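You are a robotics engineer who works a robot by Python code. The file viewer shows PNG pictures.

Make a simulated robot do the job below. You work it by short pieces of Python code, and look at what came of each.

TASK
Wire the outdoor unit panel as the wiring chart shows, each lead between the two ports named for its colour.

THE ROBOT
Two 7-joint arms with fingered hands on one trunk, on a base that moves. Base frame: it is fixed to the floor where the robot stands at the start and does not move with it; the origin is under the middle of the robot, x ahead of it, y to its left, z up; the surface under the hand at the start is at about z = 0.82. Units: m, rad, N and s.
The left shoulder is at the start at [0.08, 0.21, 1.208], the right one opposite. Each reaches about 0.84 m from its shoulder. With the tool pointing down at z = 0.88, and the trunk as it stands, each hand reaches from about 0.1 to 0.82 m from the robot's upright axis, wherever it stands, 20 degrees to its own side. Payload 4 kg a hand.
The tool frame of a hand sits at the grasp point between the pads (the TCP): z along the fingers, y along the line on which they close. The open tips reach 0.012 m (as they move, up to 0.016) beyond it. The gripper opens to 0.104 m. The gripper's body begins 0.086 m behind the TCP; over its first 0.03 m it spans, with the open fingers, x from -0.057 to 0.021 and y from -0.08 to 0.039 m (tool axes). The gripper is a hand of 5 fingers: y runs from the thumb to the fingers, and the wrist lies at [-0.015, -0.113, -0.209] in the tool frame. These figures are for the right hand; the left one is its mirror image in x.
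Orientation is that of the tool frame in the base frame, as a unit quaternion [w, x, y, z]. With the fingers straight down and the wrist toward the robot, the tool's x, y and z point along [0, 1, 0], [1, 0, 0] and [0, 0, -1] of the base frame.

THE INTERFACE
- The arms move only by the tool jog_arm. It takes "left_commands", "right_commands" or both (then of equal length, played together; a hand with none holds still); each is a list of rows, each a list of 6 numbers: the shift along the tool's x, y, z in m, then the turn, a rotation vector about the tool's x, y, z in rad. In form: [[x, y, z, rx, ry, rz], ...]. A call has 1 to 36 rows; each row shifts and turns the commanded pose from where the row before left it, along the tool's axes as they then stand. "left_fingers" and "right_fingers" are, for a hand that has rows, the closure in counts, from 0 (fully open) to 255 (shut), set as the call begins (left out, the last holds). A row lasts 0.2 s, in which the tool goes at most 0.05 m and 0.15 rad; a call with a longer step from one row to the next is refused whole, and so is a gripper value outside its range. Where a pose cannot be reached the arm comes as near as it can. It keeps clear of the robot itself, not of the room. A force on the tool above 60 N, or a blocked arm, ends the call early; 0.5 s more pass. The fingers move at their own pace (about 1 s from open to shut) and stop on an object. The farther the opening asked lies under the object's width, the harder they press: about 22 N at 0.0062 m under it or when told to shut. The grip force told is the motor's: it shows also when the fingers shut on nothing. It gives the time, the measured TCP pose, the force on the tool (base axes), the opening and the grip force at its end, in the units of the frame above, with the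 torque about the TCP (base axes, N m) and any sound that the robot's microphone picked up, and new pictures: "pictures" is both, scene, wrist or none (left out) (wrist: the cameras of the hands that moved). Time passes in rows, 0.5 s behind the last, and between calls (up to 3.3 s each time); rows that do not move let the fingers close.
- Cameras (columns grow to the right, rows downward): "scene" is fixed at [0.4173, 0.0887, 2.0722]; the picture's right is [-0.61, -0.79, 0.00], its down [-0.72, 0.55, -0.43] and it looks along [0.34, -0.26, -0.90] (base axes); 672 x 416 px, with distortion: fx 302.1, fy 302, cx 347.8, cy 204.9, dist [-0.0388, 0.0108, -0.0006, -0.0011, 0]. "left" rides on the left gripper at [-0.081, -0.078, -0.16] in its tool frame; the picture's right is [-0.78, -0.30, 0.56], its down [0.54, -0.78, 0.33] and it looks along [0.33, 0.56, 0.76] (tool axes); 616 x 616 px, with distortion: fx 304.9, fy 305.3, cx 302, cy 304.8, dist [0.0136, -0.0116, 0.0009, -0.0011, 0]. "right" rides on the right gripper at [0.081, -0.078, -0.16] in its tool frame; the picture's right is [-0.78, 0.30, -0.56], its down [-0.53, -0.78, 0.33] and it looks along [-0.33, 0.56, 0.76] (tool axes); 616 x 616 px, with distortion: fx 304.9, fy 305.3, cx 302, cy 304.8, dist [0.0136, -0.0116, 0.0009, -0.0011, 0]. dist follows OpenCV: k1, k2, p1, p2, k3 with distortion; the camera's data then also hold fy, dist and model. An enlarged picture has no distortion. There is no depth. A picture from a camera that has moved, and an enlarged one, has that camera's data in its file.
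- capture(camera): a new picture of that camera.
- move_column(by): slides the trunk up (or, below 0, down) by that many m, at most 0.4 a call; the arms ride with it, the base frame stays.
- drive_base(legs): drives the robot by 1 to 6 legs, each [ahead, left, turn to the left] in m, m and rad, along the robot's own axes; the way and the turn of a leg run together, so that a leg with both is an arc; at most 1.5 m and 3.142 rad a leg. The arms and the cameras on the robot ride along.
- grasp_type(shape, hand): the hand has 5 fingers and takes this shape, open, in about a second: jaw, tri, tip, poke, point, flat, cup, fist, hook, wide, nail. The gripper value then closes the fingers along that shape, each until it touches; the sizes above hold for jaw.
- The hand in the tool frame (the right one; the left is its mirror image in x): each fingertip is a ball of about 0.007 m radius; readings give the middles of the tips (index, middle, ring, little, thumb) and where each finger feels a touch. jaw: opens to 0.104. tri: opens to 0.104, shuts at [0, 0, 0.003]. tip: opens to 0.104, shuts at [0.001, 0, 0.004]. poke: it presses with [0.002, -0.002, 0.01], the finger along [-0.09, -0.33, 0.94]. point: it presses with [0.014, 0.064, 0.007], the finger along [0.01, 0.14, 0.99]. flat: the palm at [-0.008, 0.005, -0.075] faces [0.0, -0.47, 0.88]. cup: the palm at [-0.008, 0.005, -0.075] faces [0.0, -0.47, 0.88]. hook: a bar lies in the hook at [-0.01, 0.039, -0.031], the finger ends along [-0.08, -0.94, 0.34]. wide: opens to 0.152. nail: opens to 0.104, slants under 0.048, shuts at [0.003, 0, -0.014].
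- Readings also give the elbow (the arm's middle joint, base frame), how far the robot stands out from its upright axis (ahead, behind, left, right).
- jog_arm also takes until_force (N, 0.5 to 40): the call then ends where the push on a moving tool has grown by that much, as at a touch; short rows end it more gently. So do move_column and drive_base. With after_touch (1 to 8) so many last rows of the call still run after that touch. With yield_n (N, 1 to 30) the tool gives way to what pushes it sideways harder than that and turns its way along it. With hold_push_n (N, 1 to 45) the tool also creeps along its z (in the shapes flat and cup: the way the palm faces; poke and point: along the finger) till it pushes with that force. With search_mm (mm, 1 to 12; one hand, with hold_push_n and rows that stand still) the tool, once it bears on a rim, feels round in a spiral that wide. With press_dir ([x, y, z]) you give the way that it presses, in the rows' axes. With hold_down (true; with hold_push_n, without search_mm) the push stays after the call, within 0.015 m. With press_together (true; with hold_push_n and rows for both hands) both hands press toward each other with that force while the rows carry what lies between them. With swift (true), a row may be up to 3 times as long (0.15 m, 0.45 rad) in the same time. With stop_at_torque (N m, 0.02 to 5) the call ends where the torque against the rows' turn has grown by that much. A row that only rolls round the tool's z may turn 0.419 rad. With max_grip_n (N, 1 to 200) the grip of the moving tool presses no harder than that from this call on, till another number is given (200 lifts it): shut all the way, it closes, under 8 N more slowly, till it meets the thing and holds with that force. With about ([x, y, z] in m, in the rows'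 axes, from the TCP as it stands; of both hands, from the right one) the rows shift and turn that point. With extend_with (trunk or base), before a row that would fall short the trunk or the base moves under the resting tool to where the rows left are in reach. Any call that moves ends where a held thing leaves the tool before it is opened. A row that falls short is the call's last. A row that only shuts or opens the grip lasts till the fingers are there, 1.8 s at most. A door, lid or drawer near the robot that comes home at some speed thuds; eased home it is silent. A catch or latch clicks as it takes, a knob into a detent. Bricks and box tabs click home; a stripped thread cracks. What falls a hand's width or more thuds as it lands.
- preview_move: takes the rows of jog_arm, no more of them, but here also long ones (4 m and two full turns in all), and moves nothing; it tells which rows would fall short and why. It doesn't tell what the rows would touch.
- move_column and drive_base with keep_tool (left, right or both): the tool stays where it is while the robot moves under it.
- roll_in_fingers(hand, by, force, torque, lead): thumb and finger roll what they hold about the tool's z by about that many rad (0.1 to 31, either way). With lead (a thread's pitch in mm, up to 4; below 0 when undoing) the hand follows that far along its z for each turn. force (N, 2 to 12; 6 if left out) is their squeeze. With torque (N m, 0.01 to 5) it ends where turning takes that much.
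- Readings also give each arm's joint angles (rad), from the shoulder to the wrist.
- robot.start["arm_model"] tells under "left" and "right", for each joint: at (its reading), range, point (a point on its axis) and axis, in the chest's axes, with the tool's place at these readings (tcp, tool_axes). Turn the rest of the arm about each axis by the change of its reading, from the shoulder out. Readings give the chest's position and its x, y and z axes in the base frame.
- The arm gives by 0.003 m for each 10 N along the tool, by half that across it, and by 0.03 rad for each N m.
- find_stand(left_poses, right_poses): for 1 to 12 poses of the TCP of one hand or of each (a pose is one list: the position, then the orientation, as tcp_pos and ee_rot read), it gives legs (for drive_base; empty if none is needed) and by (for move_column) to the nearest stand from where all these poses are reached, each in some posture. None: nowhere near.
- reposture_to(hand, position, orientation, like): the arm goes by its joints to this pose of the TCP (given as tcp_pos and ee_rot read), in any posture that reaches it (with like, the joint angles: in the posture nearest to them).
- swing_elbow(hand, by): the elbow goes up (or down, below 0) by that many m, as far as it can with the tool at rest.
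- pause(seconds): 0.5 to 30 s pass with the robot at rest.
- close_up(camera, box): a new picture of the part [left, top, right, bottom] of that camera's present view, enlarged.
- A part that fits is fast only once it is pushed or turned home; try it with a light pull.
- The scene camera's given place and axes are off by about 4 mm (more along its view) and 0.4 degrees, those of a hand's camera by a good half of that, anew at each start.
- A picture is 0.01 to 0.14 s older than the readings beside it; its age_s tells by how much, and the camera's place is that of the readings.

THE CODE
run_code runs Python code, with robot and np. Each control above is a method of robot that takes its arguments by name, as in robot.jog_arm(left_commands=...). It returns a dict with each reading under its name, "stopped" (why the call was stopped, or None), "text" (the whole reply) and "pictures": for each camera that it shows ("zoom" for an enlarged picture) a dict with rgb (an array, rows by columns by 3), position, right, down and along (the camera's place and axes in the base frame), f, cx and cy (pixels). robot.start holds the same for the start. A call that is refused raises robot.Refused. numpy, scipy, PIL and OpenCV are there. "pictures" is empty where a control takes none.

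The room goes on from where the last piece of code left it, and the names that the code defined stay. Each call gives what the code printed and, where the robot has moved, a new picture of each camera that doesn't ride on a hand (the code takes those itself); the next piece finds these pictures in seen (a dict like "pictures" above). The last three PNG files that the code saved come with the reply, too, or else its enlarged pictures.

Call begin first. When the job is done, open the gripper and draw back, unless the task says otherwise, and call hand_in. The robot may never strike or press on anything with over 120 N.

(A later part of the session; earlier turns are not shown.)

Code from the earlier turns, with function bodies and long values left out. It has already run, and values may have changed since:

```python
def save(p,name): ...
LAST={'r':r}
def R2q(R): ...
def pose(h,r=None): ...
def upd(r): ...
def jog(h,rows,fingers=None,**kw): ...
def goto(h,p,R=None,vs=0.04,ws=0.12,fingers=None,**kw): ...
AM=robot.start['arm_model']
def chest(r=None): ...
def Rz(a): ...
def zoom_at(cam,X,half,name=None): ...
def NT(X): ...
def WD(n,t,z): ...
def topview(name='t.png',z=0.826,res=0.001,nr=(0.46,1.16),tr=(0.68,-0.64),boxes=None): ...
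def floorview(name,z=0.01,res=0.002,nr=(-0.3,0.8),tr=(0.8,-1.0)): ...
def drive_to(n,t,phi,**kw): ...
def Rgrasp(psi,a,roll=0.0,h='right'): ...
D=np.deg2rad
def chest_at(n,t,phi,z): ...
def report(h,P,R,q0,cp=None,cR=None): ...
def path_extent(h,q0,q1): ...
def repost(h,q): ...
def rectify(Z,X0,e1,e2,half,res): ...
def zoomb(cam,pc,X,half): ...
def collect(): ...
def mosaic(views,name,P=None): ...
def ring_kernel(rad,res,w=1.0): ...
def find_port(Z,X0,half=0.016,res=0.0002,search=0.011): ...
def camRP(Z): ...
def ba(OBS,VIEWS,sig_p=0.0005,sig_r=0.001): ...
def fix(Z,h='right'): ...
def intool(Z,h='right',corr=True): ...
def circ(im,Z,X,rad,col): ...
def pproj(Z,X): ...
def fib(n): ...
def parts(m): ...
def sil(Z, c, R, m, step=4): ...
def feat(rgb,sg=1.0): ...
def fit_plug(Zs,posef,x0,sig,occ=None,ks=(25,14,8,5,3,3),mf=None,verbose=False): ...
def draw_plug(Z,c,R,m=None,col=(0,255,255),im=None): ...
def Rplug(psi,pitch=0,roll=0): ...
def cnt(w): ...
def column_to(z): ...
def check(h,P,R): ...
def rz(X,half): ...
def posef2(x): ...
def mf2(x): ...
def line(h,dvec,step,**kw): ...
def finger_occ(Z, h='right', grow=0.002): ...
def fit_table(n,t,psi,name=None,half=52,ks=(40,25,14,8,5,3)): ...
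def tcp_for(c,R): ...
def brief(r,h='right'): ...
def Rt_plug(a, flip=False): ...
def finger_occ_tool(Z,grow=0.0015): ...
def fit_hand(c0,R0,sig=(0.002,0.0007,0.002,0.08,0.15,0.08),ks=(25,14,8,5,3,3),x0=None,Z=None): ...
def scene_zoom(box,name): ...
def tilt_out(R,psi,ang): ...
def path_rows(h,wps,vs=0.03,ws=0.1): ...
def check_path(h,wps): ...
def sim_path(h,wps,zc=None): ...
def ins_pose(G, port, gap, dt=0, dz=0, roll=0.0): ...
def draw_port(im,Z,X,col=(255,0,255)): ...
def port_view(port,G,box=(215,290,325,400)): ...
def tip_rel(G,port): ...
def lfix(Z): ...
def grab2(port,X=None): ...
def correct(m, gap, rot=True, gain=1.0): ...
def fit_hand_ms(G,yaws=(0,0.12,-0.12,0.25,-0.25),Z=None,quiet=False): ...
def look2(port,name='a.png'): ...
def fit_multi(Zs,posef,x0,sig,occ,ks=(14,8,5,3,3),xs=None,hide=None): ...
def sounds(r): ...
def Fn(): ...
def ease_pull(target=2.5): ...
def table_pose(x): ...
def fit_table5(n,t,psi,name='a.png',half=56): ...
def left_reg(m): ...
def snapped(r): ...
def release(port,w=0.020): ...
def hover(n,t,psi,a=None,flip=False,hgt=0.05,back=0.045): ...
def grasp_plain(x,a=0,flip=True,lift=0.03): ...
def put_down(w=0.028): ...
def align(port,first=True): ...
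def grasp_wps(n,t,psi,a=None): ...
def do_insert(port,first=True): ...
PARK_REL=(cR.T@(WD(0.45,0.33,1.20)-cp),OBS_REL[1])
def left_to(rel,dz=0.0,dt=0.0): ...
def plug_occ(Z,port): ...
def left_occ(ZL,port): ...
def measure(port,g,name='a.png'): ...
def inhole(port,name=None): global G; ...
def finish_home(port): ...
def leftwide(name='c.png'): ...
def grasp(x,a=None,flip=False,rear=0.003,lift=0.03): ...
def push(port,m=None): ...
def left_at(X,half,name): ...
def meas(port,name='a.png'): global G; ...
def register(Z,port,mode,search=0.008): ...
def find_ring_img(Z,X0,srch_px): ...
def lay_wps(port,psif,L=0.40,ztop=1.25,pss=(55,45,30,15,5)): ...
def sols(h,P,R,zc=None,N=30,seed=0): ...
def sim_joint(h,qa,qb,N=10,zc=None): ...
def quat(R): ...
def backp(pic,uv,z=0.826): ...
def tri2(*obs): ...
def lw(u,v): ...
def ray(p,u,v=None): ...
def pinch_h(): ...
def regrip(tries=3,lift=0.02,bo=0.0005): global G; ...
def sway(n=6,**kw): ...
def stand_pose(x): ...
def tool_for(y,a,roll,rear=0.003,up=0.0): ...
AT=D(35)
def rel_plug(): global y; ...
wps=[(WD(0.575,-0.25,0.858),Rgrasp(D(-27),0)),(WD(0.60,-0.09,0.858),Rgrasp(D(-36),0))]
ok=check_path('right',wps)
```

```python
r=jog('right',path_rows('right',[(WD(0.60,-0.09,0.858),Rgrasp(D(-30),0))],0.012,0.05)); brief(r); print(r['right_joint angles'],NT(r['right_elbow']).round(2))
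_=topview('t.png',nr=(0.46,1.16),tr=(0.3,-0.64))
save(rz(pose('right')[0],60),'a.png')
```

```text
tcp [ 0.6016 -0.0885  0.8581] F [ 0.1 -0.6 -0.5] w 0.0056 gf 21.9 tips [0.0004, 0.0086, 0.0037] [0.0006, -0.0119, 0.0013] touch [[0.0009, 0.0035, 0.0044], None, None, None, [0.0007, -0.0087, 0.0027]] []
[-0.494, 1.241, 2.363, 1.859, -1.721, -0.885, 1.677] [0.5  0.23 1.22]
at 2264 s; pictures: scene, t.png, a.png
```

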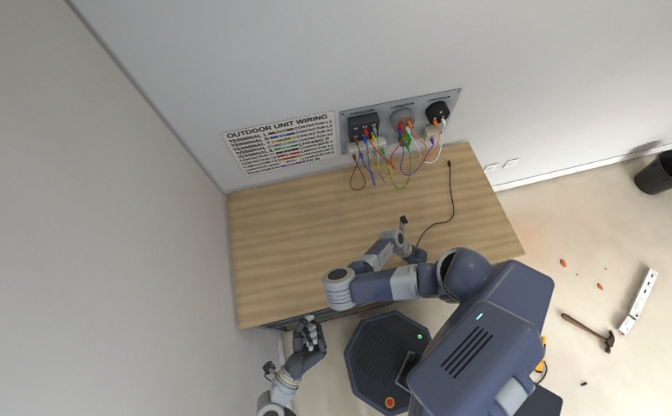

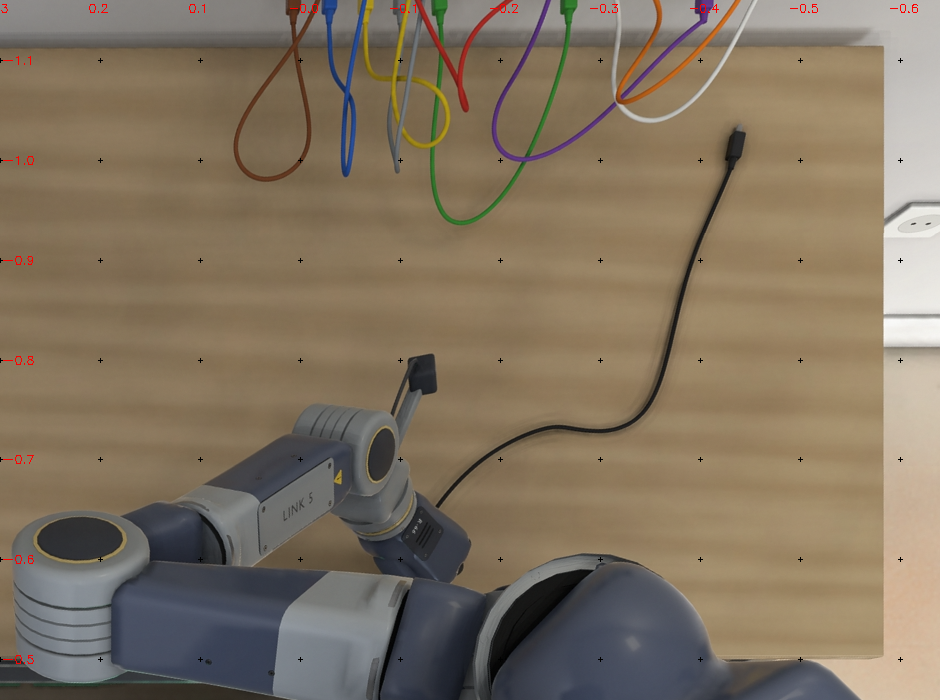

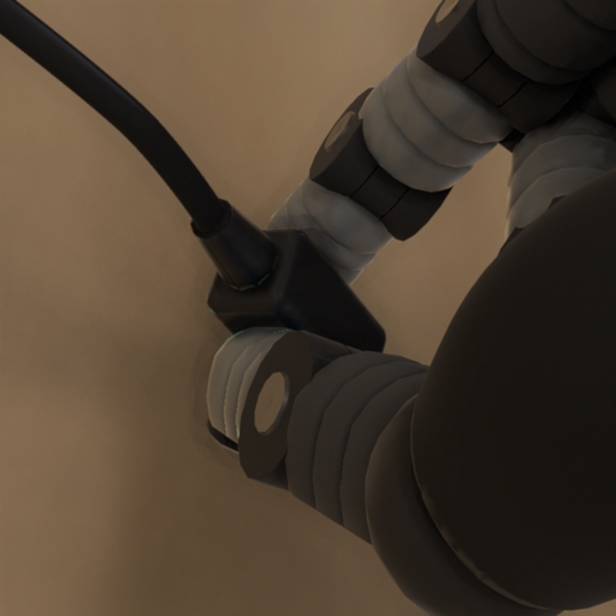

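```python
wps=[(WD(0.68,-0.08,1.05),Rgrasp(D(0),0)),(WD(0.72,0.05,1.15),Rgrasp(D(35),0)),(WD(0.78,0.20,1.28),Rgrasp(D(65),0)),(WD(0.82,0.36,1.42),Rgrasp(D(80),0)),
     (WD(0.82,0.22,1.2),Rgrasp(D(80),0)),(WD(0.80,0.05,1.0),Rgrasp(D(80),0)),(WD(0.76,-0.12,0.9),Rgrasp(D(80),0)),(WD(0.76,-0.15,0.84),Rgrasp(D(80),0))]
sim_path('right',wps,1.45)
_=sols('right',*wps[3],1.45)
print(); _=sols('right',*wps[1],1.45)
```

```text
[-0.54  1.32  2.2   1.91 -1.76 -0.74  1.23] 0.0 0.0 [0.48 0.24 1.39] [0.66 0.03 1.26]
[-0.88  1.58  1.95  1.98 -1.97 -0.75  0.95] 0.0 0.0 [0.38 0.24 1.46] [0.64 0.13 1.36]
[-0.91  1.84  1.68  1.66 -2.21 -0.9   0.66] 0.0 0.0 [0.37 0.23 1.53] [0.67 0.23 1.49]
[-0.65  1.97  1.61  0.85 -2.33 -1.32  0.74] 0.0 0.0 [0.45 0.23 1.57] [0.71 0.36 1.63]
[-0.73  1.79  1.95  1.59 -2.01 -0.57  0.33] 0.0 0.0 [0.43 0.24 1.52] [0.71 0.23 1.41]
[-0.75  0.87  1.99  1.7  -0.6  -0.72 -0.34] 0.0 0.001 [0.42 0.18 1.26] [0.69 0.06 1.21]
[-0.77  0.37  2.27  1.52  0.13 -0.74 -0.72] 0.0 0.0 [0.42 0.07 1.18] [ 0.65 -0.11  1.11]
[-0.76  0.19  2.21  1.24  0.3  -0.59 -0.75] 0.0 0.0 [0.42 0.02 1.16] [ 0.65 -0.15  1.05]
[-0.63  1.84  1.32  0.85  1.12  1.42 -2.48] [0.45 0.24 1.52]
[-0.63  2.07  1.84  0.85  0.57  1.25 -2.32] [0.45 0.21 1.6 ]
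[-0.61  1.77  1.17  0.85 -1.86 -1.49  0.64] [0.46 0.24 1.5 ]
[-0.49  1.6   0.73  0.85  1.73  1.69 -2.52] [0.5  0.24 1.45]
[-0.48  1.59  0.7   0.85 -1.38 -1.71  0.63] [0.51 0.24 1.44]
[-0.33  1.51  0.32  0.85 -0.98 -1.86  0.69] [0.55 0.22 1.41]
[-0.3   1.5   0.25  0.85  2.23  1.89 -2.43] [0.56 0.22 1.41]
[-0.11  1.5  -0.19  0.85 -0.42 -2.01  0.87] [0.62 0.18 1.41]
[-0.11  1.5  -0.2   0.85  2.72  2.01 -2.27] [0.62 0.18 1.41]
[ 0.15  1.66 -0.89  0.85 -2.72  2.01 -1.93] [0.68 0.12 1.46]
[ 0.19  2.16 -2.1   0.85 -1.44  1.56 -1.68] [0.64 0.07 1.63]
[ 0.19  1.72 -1.05  0.85  0.62 -1.97  1.28] [0.69 0.1  1.48]
[ 0.25  1.86 -1.37  0.85 -2.16  1.86 -1.75] [0.69 0.08 1.53]

[-0.99  1.11  1.66  1.98 -1.58 -1.22  0.83] [0.35 0.21 1.32]
[-0.98  0.79  1.44  1.98 -1.37 -1.54  0.86] [0.37 0.15 1.24]
[-0.93  1.44  1.86  1.98 -1.83 -0.89  0.88] [0.37 0.24 1.42]
[-0.92  1.47  1.88  1.98  1.29  0.86 -2.25] [0.37 0.24 1.43]
[-0.85  0.51  1.13  1.98 -1.16 -1.82  0.95] [0.4  0.08 1.18]
[-0.82  1.71  2.06  1.98  0.99  0.62 -2.08] [0.4  0.24 1.5 ]
[-0.72  1.87  2.2   1.98  0.67  0.48 -1.85] [0.43 0.23 1.55]
[-0.53  0.34  0.7   1.98 -0.99 -2.01  1.06] [0.44 0.03 1.16]
[-0.53  0.34  0.7   1.98  2.15  2.01 -2.08] [0.44 0.03 1.16]
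[-0.43  2.12  2.57  1.98  2.78 -0.42  2.15] [0.51 0.18 1.62]
at 2264 s; pictures: none, as the robot has not moved
```

```python
r=jog('right',path_rows('right',[(WD(0.70,-0.14,0.95),Rgrasp(D(0),0))],0.02,0.08)); brief(r); print(r['right_joint angles'],NT(r['right_elbow']).round(2))
r=upd(robot.swing_elbow(hand='right',by=-0.1)); print(r['right_joint angles'],NT(r['right_elbow']).round(2))
r=column_to(1.45); brief(r); print(r['right_joint angles'],NT(r['right_elbow']).round(2), chest()[0])
wps=[(WD(0.72,0.05,1.15),Rgrasp(D(40),0)),(WD(0.78,0.20,1.28),Rgrasp(D(65),0)),(WD(0.82,0.36,1.42),Rgrasp(D(80),0))]
sim_path('right',wps)
```

```text
tcp [ 0.6994 -0.1418  0.951 ] F [ 0.1 -0.4 -0.2] w 0.0059 gf 21.5 tips [0.0004, 0.0086, 0.0037] [-0.0006, -0.0124, 0.0022] touch [[0.001, 0.0037, 0.0041], None, None, None, [-0.0004, -0.0081, 0.0014]] []
[-0.321, 1.365, 2.077, 1.991, -1.66, -0.714, 0.867] [0.55 0.22 1.26]
[-0.485, 1.018, 1.892, 1.99, -1.424, -1.087, 0.888] [0.49 0.2  1.16]
tcp [ 0.6999 -0.1401  1.0902] F [-0.9  0.1 -0.7] w 0.0059 gf 22.3 tips [0.0004, 0.0086, 0.0037] [-0.0006, -0.0124, 0.0022] touch [[0.001, 0.004, 0.0045], None, None, None, [0.0, -0.0075, 0.0019]] []
[-0.487, 1.014, 1.883, 1.991, -1.422, -1.101, 0.887] [0.49 0.2  1.3 ] [ 0.2253 -0.0529  1.4492]
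[-1.01  1.15  1.7   2.01 -1.55 -1.14  0.73] 0.0 0.0 [0.35 0.21 1.33] [0.64 0.13 1.36]
[-0.89  1.47  1.33  1.66 -1.78 -1.25  0.49] 0.0 0.0 [0.38 0.24 1.41] [0.67 0.23 1.49]
[-0.62  1.78  1.2   0.85 -1.89 -1.48  0.64] 0.0 0.0 [0.46 0.24 1.51] [0.71 0.36 1.63]
at 2270 s; pictures: scene
```

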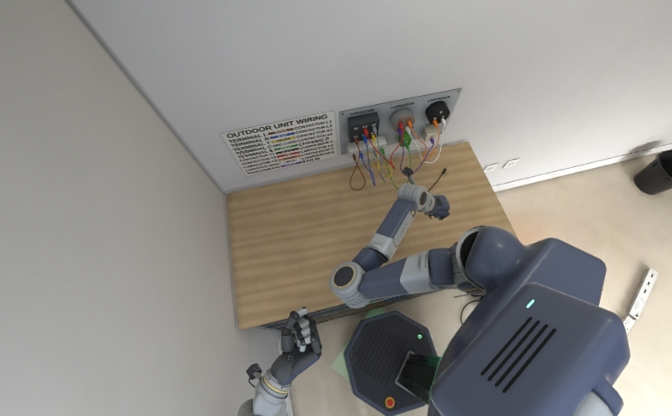

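```python
print(left_to(PARK_REL,dz=-0.13,dt=0.09))
wps=[(WD(0.72,0.03,1.17),Rgrasp(D(35),0))]
if check_path('right',wps):
    r=jog('right',path_rows('right',wps,0.02,0.08)); brief(r); print(r['right_joint angles'],NT(r['right_elbow']).round(2))
_=topview('t.png')
save(rz(pose('right')[0],60),'a.png')
```

```text
left at [0.451 0.419 1.27 ] elbow [0.04 0.36 1.19] [1.319, 0.515, -1.358, 1.482, -0.866, 1.569, -0.731]
True
tcp [0.7191 0.0296 1.1722] F [-0.8  0.9  0. ] w 0.0059 gf 22.3 tips [0.0004, 0.0086, 0.0037] [-0.0006, -0.0124, 0.0022] touch [[0.0014, 0.0042, 0.004], None, None, None, [0.0001, -0.0072, 0.0022]] []
[-0.953, 1.201, 1.658, 2.058, -1.606, -1.162, 0.712] [0.36 0.22 1.35]
at 2276 s; pictures: scene, t.png, a.png
```

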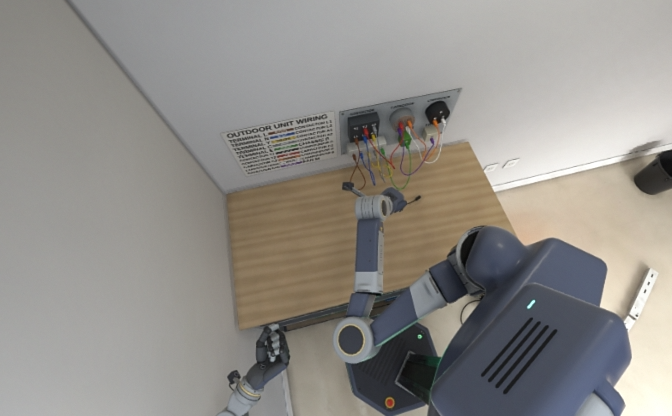

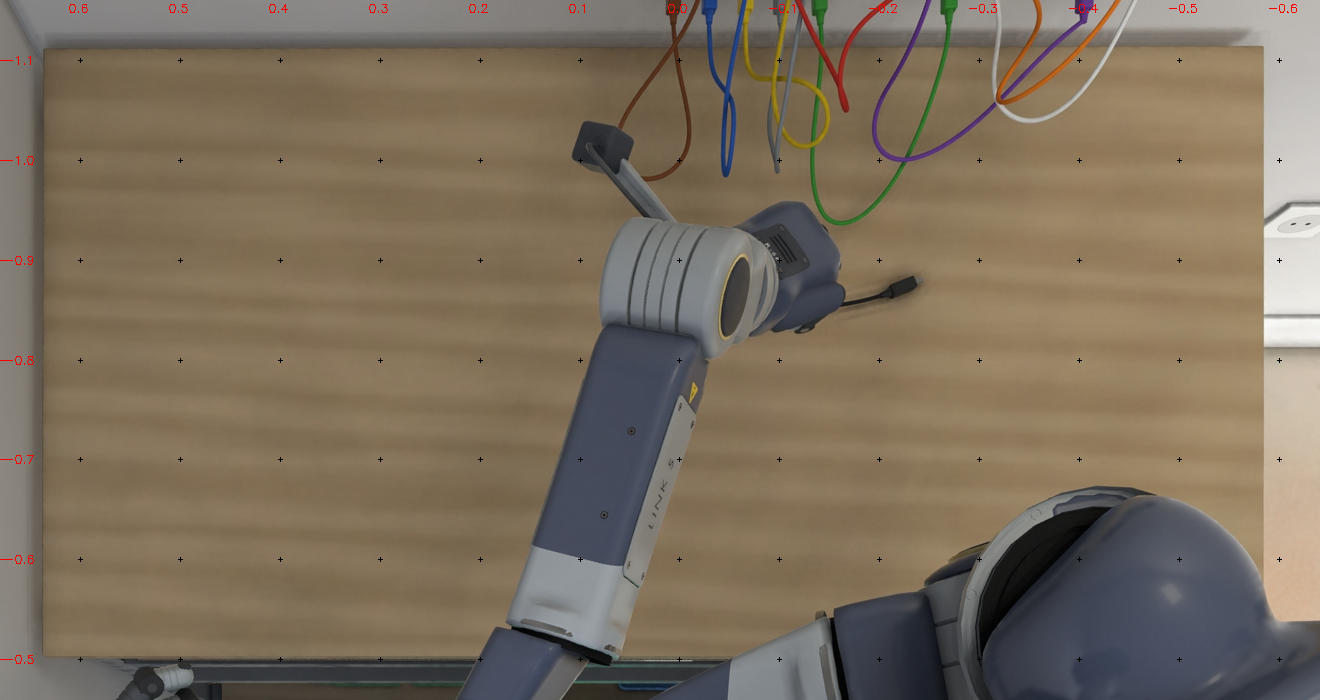

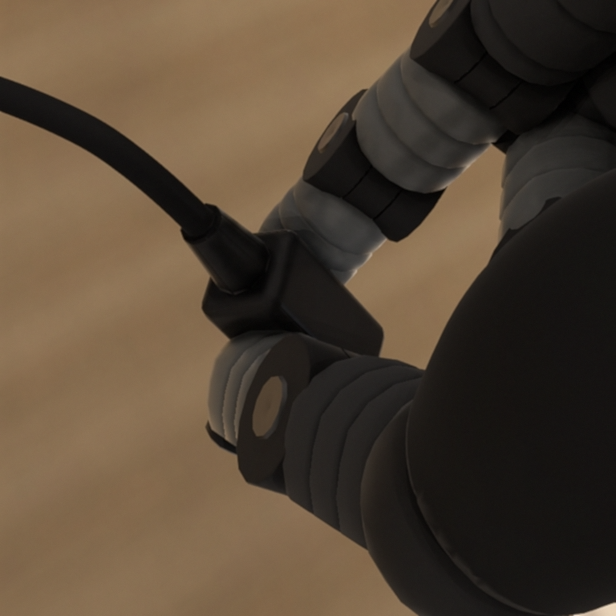

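```python
wps=[(WD(0.70,0.08,1.20),Rgrasp(D(70),0)),(WD(0.72,0.20,1.30),Rgrasp(D(85),0))]
sim_path('right',wps)
if check_path('right',wps):
    for w in wps:
        r=jog('right',path_rows('right',[w],0.02,0.08)); brief(r); print(r['right_joint angles'],NT(r['right_elbow']).round(2))
_=topview('t.png')
leftwide('b.png')
```

```text
[-1.15  1.17  1.59  2.24 -1.29 -1.16  0.09] 0.0 0.0 [0.31 0.2  1.33] [0.59 0.1  1.41]
[-1.07  1.42  1.23  1.93 -1.57 -1.3   0.05] 0.0 0.0 [0.33 0.23 1.4 ] [0.61 0.19 1.51]
tcp [0.7004 0.0791 1.2003] F [ 0.4 -0.1 -0.8] w 0.0059 gf 21.6 tips [0.0004, 0.0086, 0.0037] [-0.0006, -0.0124, 0.0022] touch [[0.0014, 0.004, 0.0035], None, None, None, [0.0007, -0.0071, 0.0026]] []
[-1.152, 1.227, 1.623, 2.244, -1.312, -1.101, 0.073] [0.31 0.2  1.35]
tcp [0.7187 0.1998 1.3003] F [ 0.7  1.2 -0.3] w 0.0058 gf 22.4 tips [0.0004, 0.0086, 0.0037] [0.0013, -0.0117, 0.0018] touch [[0.0009, 0.0046, 0.004], None, None, None, [0.0006, -0.0082, 0.0029]] []
[-1.101, 1.456, 1.262, 1.95, -1.6, -1.25, 0.044] [0.32 0.22 1.41]
at 2282 s; pictures: scene, t.png, b.png
```

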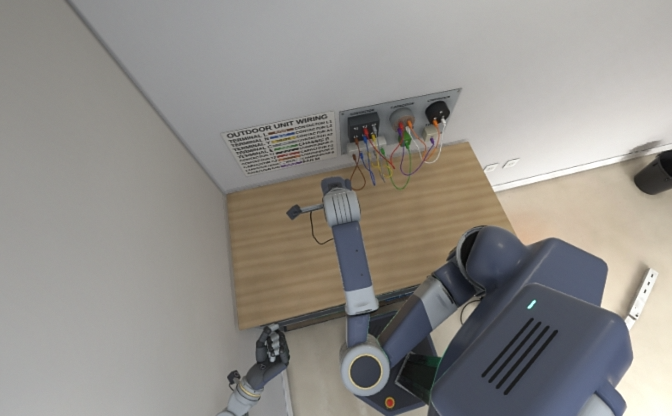

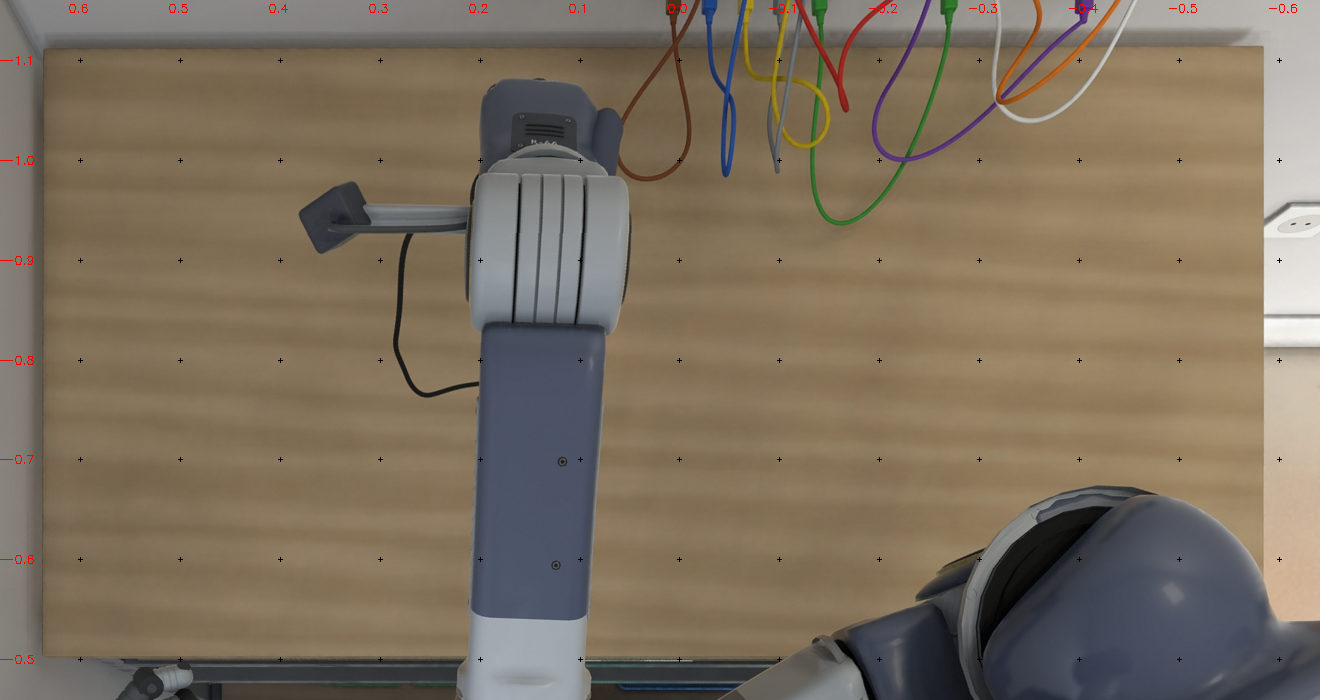

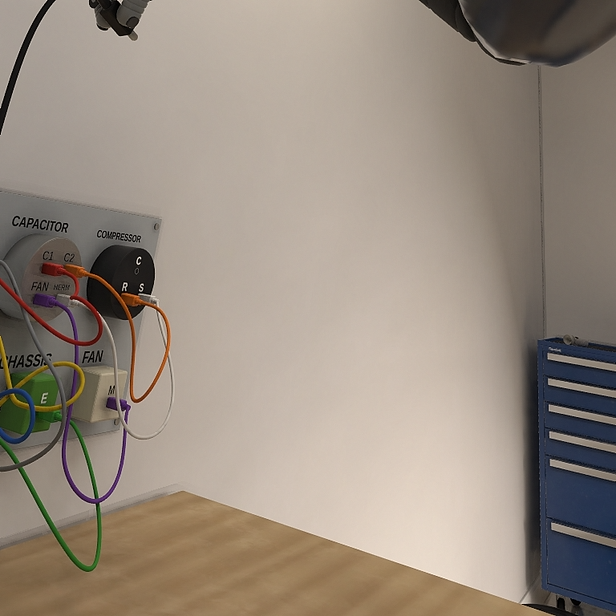

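```python
wps=[(WD(0.76,0.30,1.42),Rgrasp(D(85),0))]
sim_path('right',wps)
if check_path('right',wps):
    for w in wps:
        r=jog('right',path_rows('right',[w],0.012,0.08)); brief(r); print(r['right_joint angles'],NT(r['right_elbow']).round(2))
upd(robot.pause(seconds=1.5))
_=topview('t.png',nr=(0.46,1.16),tr=(0.68,-0.2))
save(robot.capture(camera='right')['pictures']['right'],'b.png')
```

```text
[-0.86  1.7   1.08  1.34 -1.81 -1.47  0.31] 0.0 0.0 [0.39 0.24 1.48] [0.65 0.29 1.63]
tcp [0.7609 0.2996 1.4188] F [-0.7  1.   0.4] w 0.0058 gf 21.6 tips [0.0004, 0.0086, 0.0037] [0.0002, -0.0124, 0.0017] touch [[0.0007, 0.0049, 0.0033], None, None, None, [0.0003, -0.0067, 0.0023]] []
[-0.88, 1.702, 1.079, 1.368, -1.813, -1.457, 0.304] [0.38 0.24 1.49]
at 2287 s; pictures: scene, t.png, b.png
```

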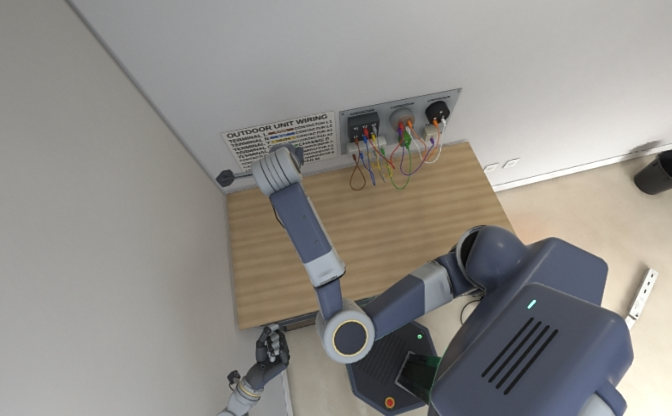

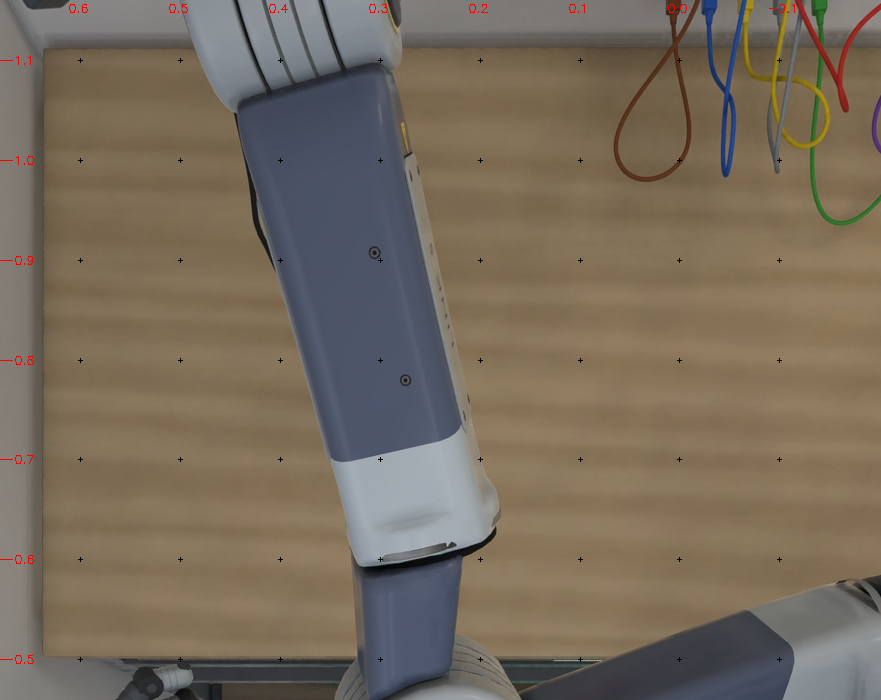

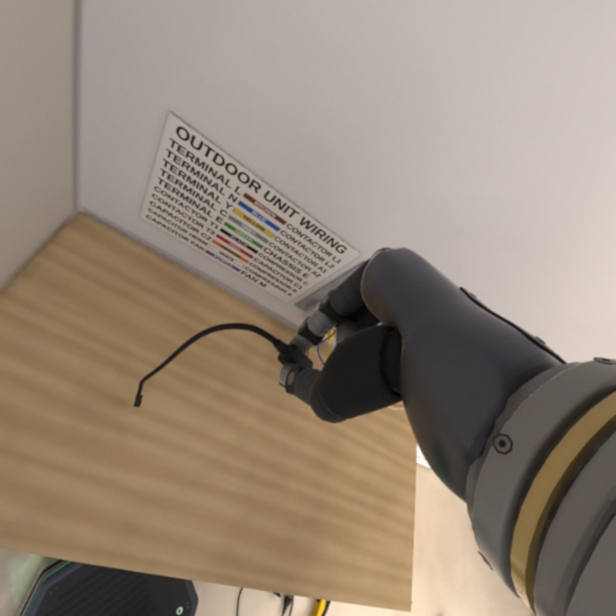

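```python
wps=[(WD(0.76,0.26,1.36),Rgrasp(D(85),0)),(WD(0.755,0.12,1.2),Rgrasp(D(85),0)),(WD(0.745,-0.04,1.03),Rgrasp(D(85),0)),(WD(0.73,-0.17,0.90),Rgrasp(D(80),0))]
sim_path('right',wps)
if check_path('right',wps):
    for w in wps:
        r=jog('right',path_rows('right',[w],0.015,0.08)); brief(r); print(r['right_joint angles'],NT(r['right_elbow']).round(2))
_=topview('t.png')
save(robot.capture(camera='right')['pictures']['right'],'b.png')
```

```text
[-0.92  1.59  1.17  1.59 -1.72 -1.34  0.19] 0.0 0.0 [0.37 0.24 1.45] [0.65 0.25 1.57]
[-0.94  1.2   1.55  2.07 -1.11 -1.14 -0.24] 0.0 0.0 [0.37 0.22 1.34] [0.64 0.12 1.41]
[-0.89  0.66  2.2   1.99 -0.15 -1.02 -0.65] 0.0 0.0 [0.39 0.14 1.22] [ 0.63 -0.04  1.24]
[-0.76  0.31  2.42  1.52  0.31 -0.82 -0.92] 0.0 0.0 [0.42 0.05 1.17] [ 0.62 -0.17  1.11]
tcp [0.757  0.2596 1.3606] F [0.  0.2 0.8] w 0.0059 gf 21.9 tips [0.0004, 0.0086, 0.0037] [0.0002, -0.0124, 0.0017] touch [[0.001, 0.0041, 0.0037], None, None, None, [0.0014, -0.0078, 0.0042]] []
[-0.939, 1.588, 1.147, 1.604, -1.73, -1.354, 0.194] [0.37 0.24 1.45]
tcp [0.756  0.1199 1.2002] F [ 0.2 -0.2  0. ] w 0.0059 gf 22.0 tips [0.0004, 0.0086, 0.0037] [0.0002, -0.0124, 0.0017] touch [[0.0012, 0.0038, 0.0036], None, None, None, [0.0016, -0.0083, 0.0031]] []
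[-0.935, 1.304, 1.588, 2.075, -1.159, -1.063, -0.279] [0.37 0.23 1.37]
tcp [ 0.7463 -0.0393  1.0285] F [ 0.8 -0.3  1. ] w 0.0059 gf 22.2 tips [0.0004, 0.0086, 0.0037] [0.0002, -0.0124, 0.0017] touch [[0.0009, 0.0041, 0.0044], None, None, None, [0.0013, -0.0081, 0.0026]] []
[-0.824, 0.728, 2.197, 2.0, -0.148, -1.014, -0.744] [0.41 0.16 1.24]
tcp [ 0.729  -0.1691  0.8992] F [-0.7 -0.5  0.1] w 0.0059 gf 22.2 tips [0.0004, 0.0086, 0.0037] [0.0002, -0.0124, 0.0017] touch [[0.0015, 0.0038, 0.0034], None, None, None, [0.0009, -0.0077, 0.0026]] []
[-0.637, 0.358, 2.367, 1.539, 0.302, -0.86, -0.998] [0.43 0.06 1.18]
at 2302 s; pictures: scene, t.png, b.png
```

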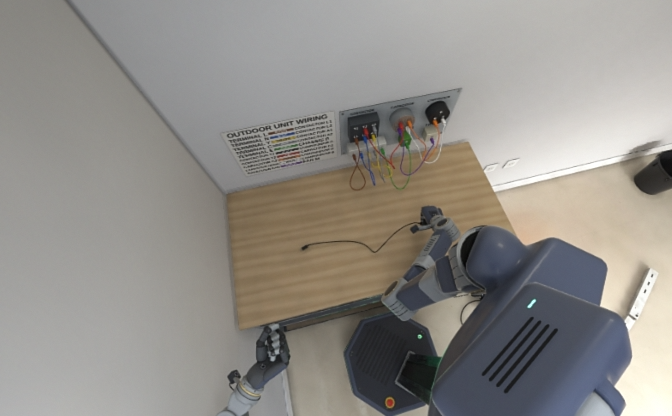

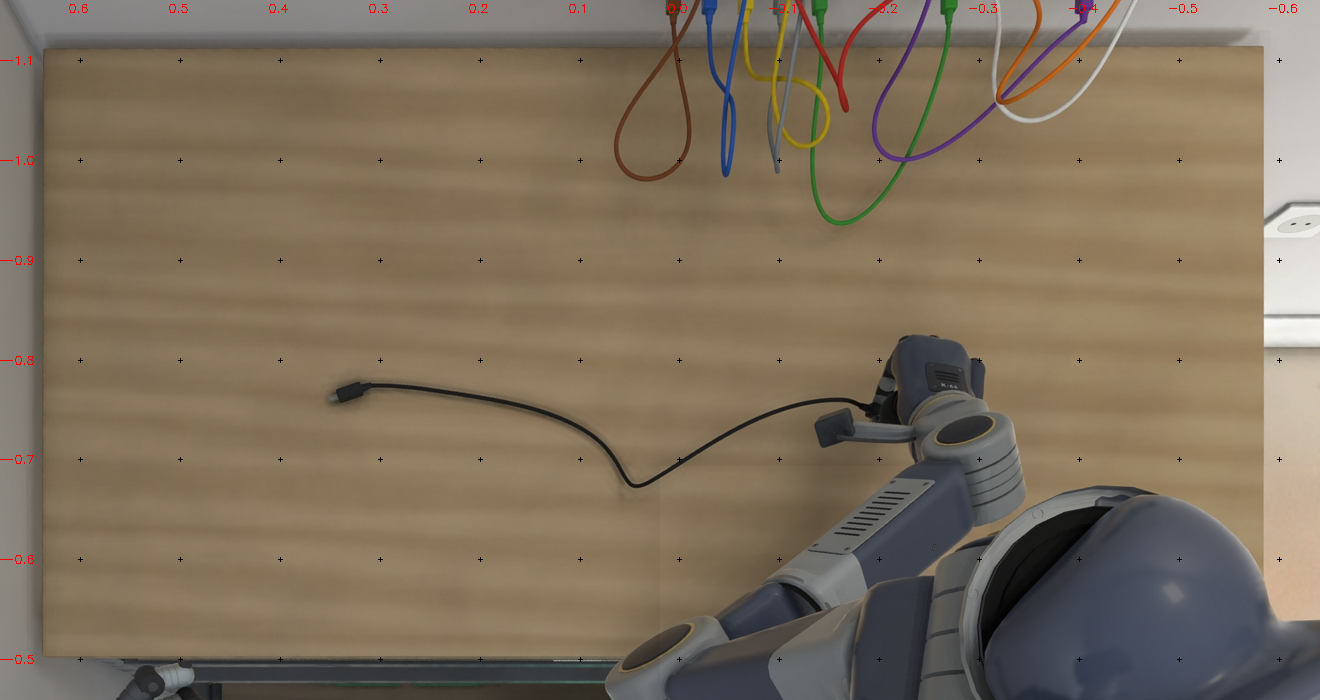

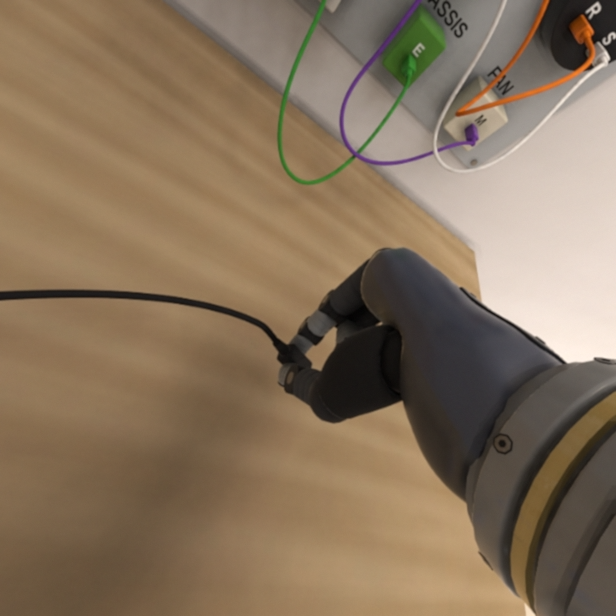

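```python
wps=[(WD(0.71,-0.29,0.865),Rgrasp(D(70),0))]
sim_path('right',wps)
if check_path('right',wps):
    r=jog('right',path_rows('right',wps,0.012,0.08)); brief(r); print(r['right_joint angles'],NT(r['right_elbow']).round(2))
    p,R=pose('right'); r=goto('right',[p[0],p[1],0.848],R,vs=0.008)
    r=line('right',[0,0,-0.020],0.001,until_force=2.0); brief(r)
    save(rz(pose('right')[0],60),'a.png')
```

```text
[-0.65  0.    2.35  1.25  0.49 -0.74 -0.84] 0.0 0.0 [ 0.42 -0.04  1.15] [ 0.6  -0.27  1.07]
tcp [ 0.7116 -0.292   0.8652] F [ 1.2 -0.7 -0.7] w 0.0059 gf 22.0 tips [0.0004, 0.0086, 0.0037] [0.0006, -0.0124, 0.0023] touch [[0.0012, 0.0047, 0.0043], None, None, None, [0.0009, -0.0075, 0.0033]] []
[-0.459, -0.005, 2.154, 1.248, 0.501, -0.747, -0.841] [ 0.42 -0.04  1.15]
STOPPED: stopped in row 17 (right hand): the force on the tool changed by as much as was asked; the commanded pose now lies on the row's line, as far along as the tool got
tcp [ 0.7119 -0.2921  0.8335] F [ 0.9 -0.1  1.4] w 0.006 gf 21.7 tips [0.0004, 0.0086, 0.0037] [0.0, -0.0128, 0.0022] touch [[0.0008, 0.0039, 0.004], None, None, None, [0.0008, -0.008, 0.0036]] []
at 2310 s; pictures: scene, a.png
```

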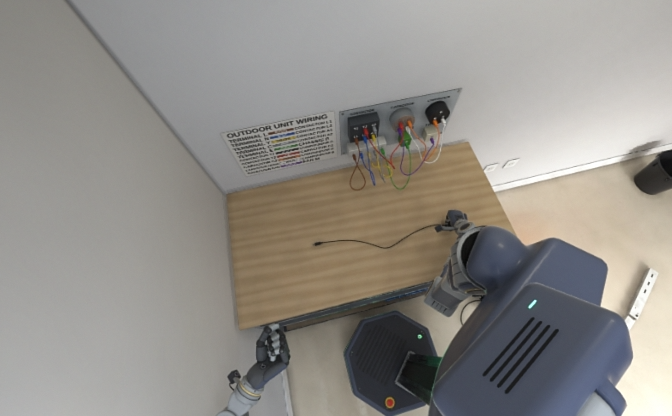

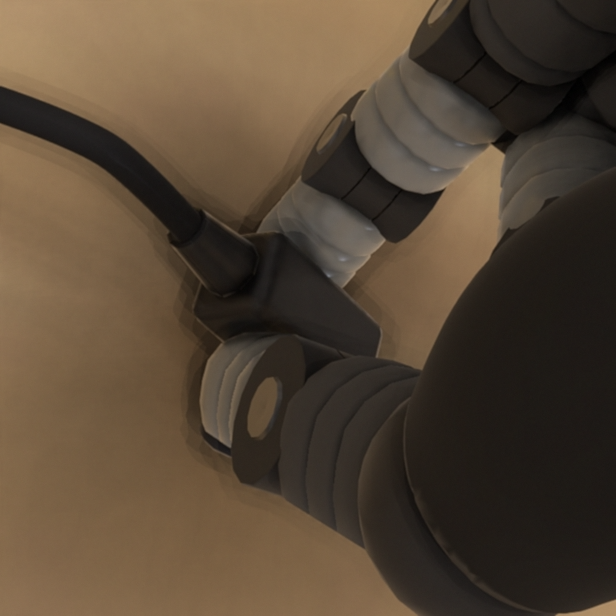

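```python
r=jog('right',[[0]*6]*4,fingers=cnt(0.028))
r=line('right',[0,0,0.03],0.01); r=line('right',[0,0,0.07],0.025); brief(r)
wps=[(WD(0.73,-0.12,0.98),Rgrasp(D(80),D(10))),(WD(0.75,0.05,1.0),Rgrasp(D(90),D(25)))]
sim_path('right',wps)
_=topview('t.png')
```

```text
tcp [ 0.7095 -0.2902  0.9332] F [-0.6 -0.4  0.7] w 0.0295 gf 0.0 tips [-0.0004, 0.021, 0.0044] [0.0001, -0.0218, 0.0026] touch None []
[-0.63  0.48  2.34  1.83  0.26 -1.16 -0.87] 0.0 0.0 [0.44 0.1  1.19] [ 0.61 -0.15  1.18]
[-0.76  0.71  2.26  1.82  0.24 -1.18 -0.82] 0.0 0.0 [0.42 0.15 1.23] [ 0.64 -0.05  1.18]
at 2314 s; pictures: scene, t.png
```

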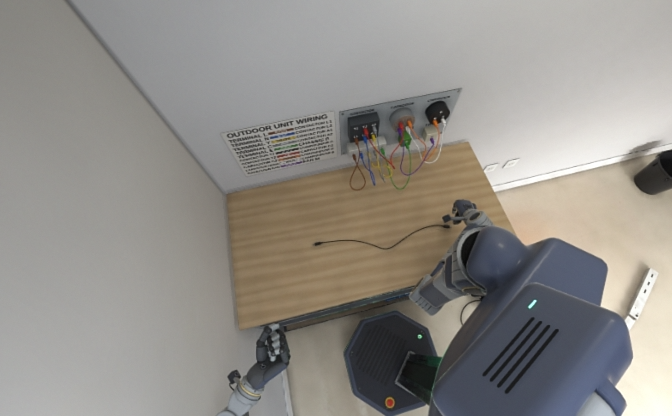

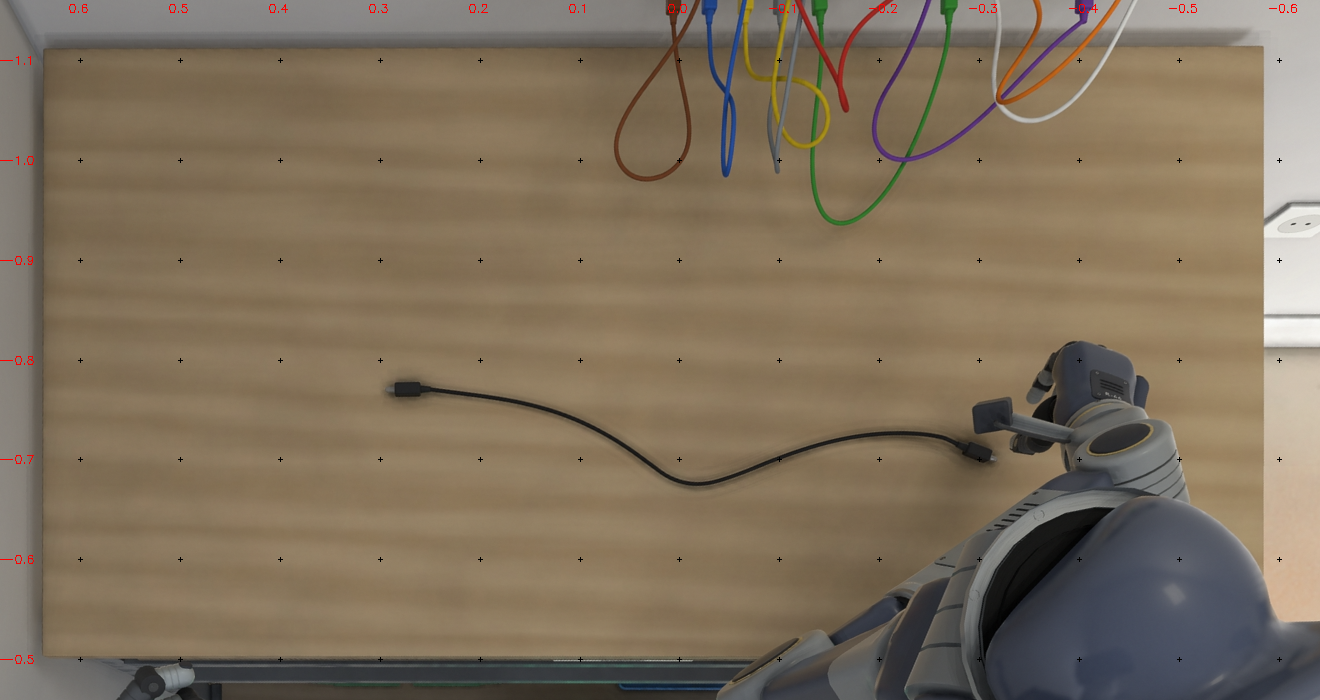

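```python
if check_path('right',wps):
    r=jog('right',path_rows('right',wps,0.03,0.1)); print(r['right_joint angles'],NT(r['right_elbow']).round(2))
    r=column_to(1.37)
    sim_path('right',grasp_wps(0.771,0.273,D(91)))
    hover(0.771,0.273,D(91))
    x,im=fit_table5(0.771,0.273,D(91),'a.png')
```

```text
[-0.703, 0.754, 2.265, 1.822, 0.213, -1.19, -0.873] [0.43 0.16 1.24]
[-0.75  0.93  2.21  1.46  0.22 -0.81 -0.88] 0.0 0.0 [0.42 0.2  1.2 ] [0.66 0.09 1.05]
[-0.72  0.86  2.18  1.17  0.34 -0.59 -0.97] 0.0 0.0 [0.43 0.18 1.18] [0.66 0.14 0.99]
q [-0.763, 0.909, 2.213, 1.447, 0.241, -0.808, -0.883] elbow [0.42 0.19 1.2 ]
flat fit [0.7772 0.2746] 90.2 q 0.78 | free [0.7769 0.2744] [89.7 -1.4 -3.3] q 0.76
at 2320 s; pictures: scene, a.png
```

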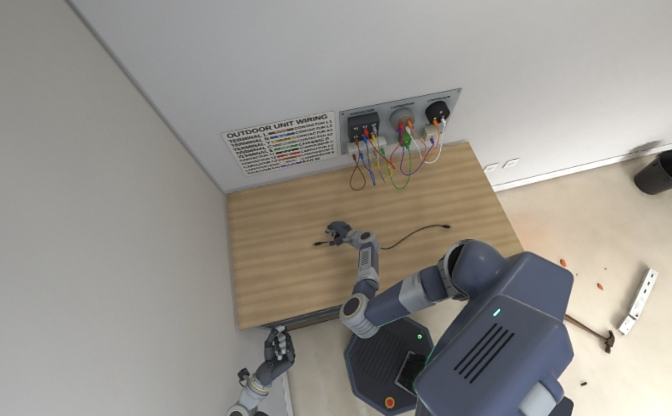

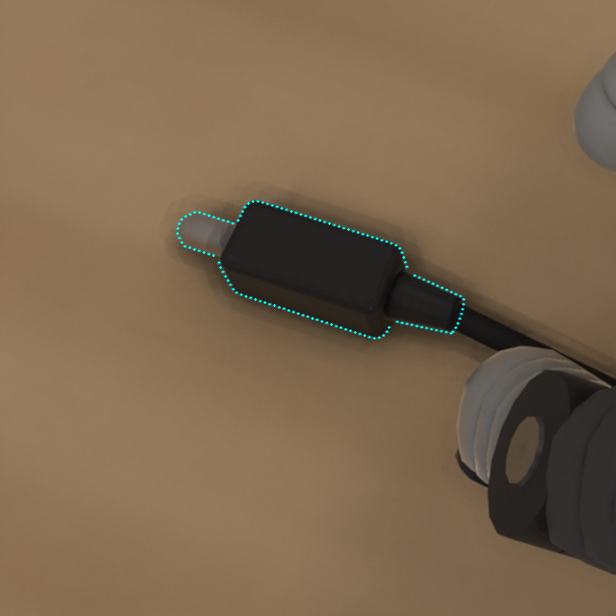

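```python
G=grasp(x,lift=0.02)
brief(LAST['r']); print(pinch_h()); sway(6)
G,im,qq=fit_hand_ms(G); save(im,'b.png')
```

```text
STOPPED: stopped in row 7 (right hand): the force on the tool changed by as much as was asked; the commanded pose now lies on the row's line, as far along as the tool got
tcp [0.7792 0.2698 0.8319] F [-0.5  0.3  0.8] w 0.028 gf 0.0 tips [0.0005, 0.019, 0.0055] [0.0004, -0.0211, 0.003] touch [None, None, None, None, [-0.0051, -0.0231, 0.0106]] []
before closing: ahead of pinch 3.4 side -1.8 dpsi -0.0 q 0.81
tcp [0.7779 0.2694 0.8527] F [ 0.   0.2 -0.4] w 0.0045 gf 22.3 tips [0.0015, 0.0081, 0.0049] [0.0006, -0.0133, 0.0026] touch [[0.0014, 0.0033, 0.003], None, None, None, [-0.0004, -0.0076, 0.0031]] []
hand: c [ 0.1 -0.4  9.6] roll,pitch(dn),yaw [ 0.3 -0.2  3.5] q 0.89
tcp [0.7779 0.2694 0.8527] F [ 0.   0.2 -0.4] w 0.0045 gf 22.3 tips [0.0015, 0.0081, 0.0049] [0.0006, -0.0133, 0.0026] touch [[0.0014, 0.0033, 0.003], None, None, None, [-0.0004, -0.0076, 0.0031]] []
(2.1, 1.8)
[(0.0015, 0.0006, 0.0214, 22.3), (0.0015, 0.0006, 0.0214, 22.4), (0.0015, -0.0001, 0.02, 22.0), (0.0015, -0.0001, 0.02, 21.8), (0.0015, -0.0001, 0.02, 21.8), (0.0015, -0.0001, 0.02, 22.3)]
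hand: c [ 0.2 -0.1  9.4] roll,pitch(dn),yaw [ 0.8 -0.   3.5] q 0.91
at 2335 s; pictures: scene, a.png, b.png
```

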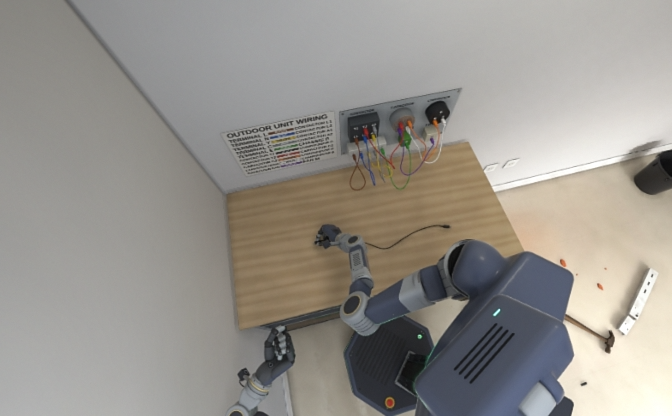

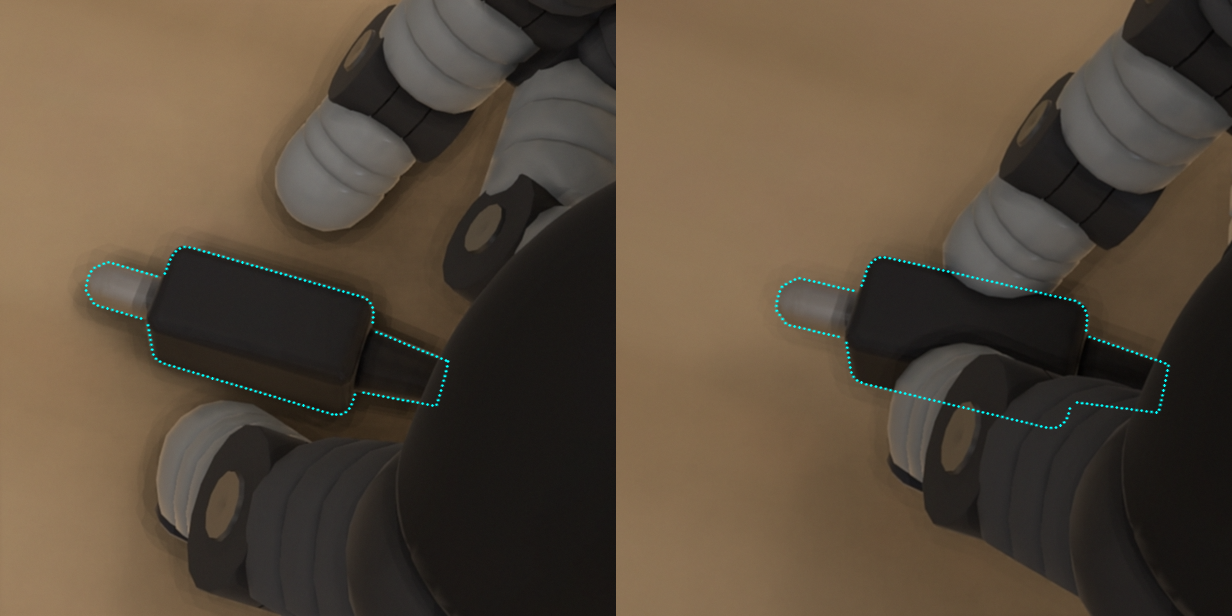

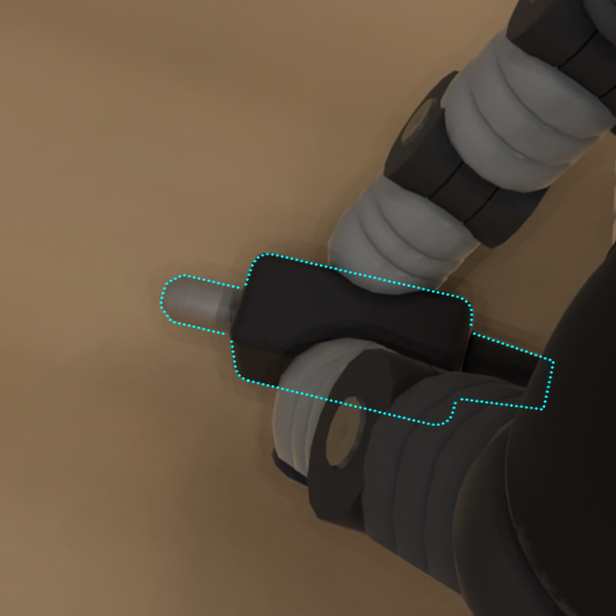

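```python
wA=[(WD(0.78,0.28,1.05),Rgrasp(D(80),AT)),(WD(0.79,0.30,1.25),Rgrasp(D(70),D(45))),(WD(0.82,0.38,1.40),Rgrasp(D(65),D(55))),(WD(0.88,0.42,1.47),Rgrasp(D(62),D(60))),(WD(1.01,0.43,1.47),Rgrasp(D(60),D(62)))]
wB=[(WD(1.02,0.40,1.41),Rgrasp(D(58),D(55))),(WD(1.04,0.29,1.27),Rgrasp(D(48),D(45))),(WD(1.05,0.17,1.17),Rgrasp(D(30),AT)),(WD(1.045,0.09,1.15),Rgrasp(D(12),AT)),(WD(1.03,0.025,1.135),Rgrasp(D(0),AT))]
sim_path('right',wA+wB,1.455)
```

```text
[-0.8   1.3   2.25  1.59  0.01 -0.54 -0.81] 0.0 0.0 [0.41 0.24 1.39] [0.65 0.17 1.21]
[-0.85  1.93  2.16  1.89 -0.23 -0.38 -0.8 ] 0.0 0.0 [0.39 0.22 1.57] [0.63 0.19 1.39]
[-1.01  1.92  1.72  1.63 -1.48 -0.36  0.68] 0.0 0.001 [0.35 0.22 1.56] [0.64 0.26 1.51]
[-0.82  1.84  1.54  1.29 -1.71 -0.52  1.11] 0.0 0.0 [0.4  0.24 1.54] [0.69 0.31 1.56]
[-0.36  1.75  1.52  0.74 -1.75 -0.55  1.36] 0.0 0.0 [0.53 0.23 1.51] [0.82 0.32 1.55]
[-0.34  1.69  1.55  0.79 -1.76 -0.58  1.31] 0.0 0.0 [0.54 0.23 1.49] [0.83 0.31 1.52]
[-0.3   1.49  1.63  0.94 -1.76 -0.52  1.29] 0.0 0.0 [0.55 0.22 1.43] [0.85 0.25 1.41]
[-0.17  1.3   1.54  0.86 -1.91 -0.71  1.65] 0.0 0.0 [0.58 0.2  1.37] [0.88 0.2  1.33]
[-0.1   1.23  1.47  0.84 -1.99 -0.87  1.95] 0.0 0.0 [0.59 0.18 1.35] [0.89 0.17 1.31]
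[-0.05  1.19  1.47  0.87 -2.01 -0.95  2.08] 0.0 0.0 [0.6  0.17 1.34] [0.9  0.14 1.3 ]
at 2335 s; pictures: none, as the robot has not moved
```

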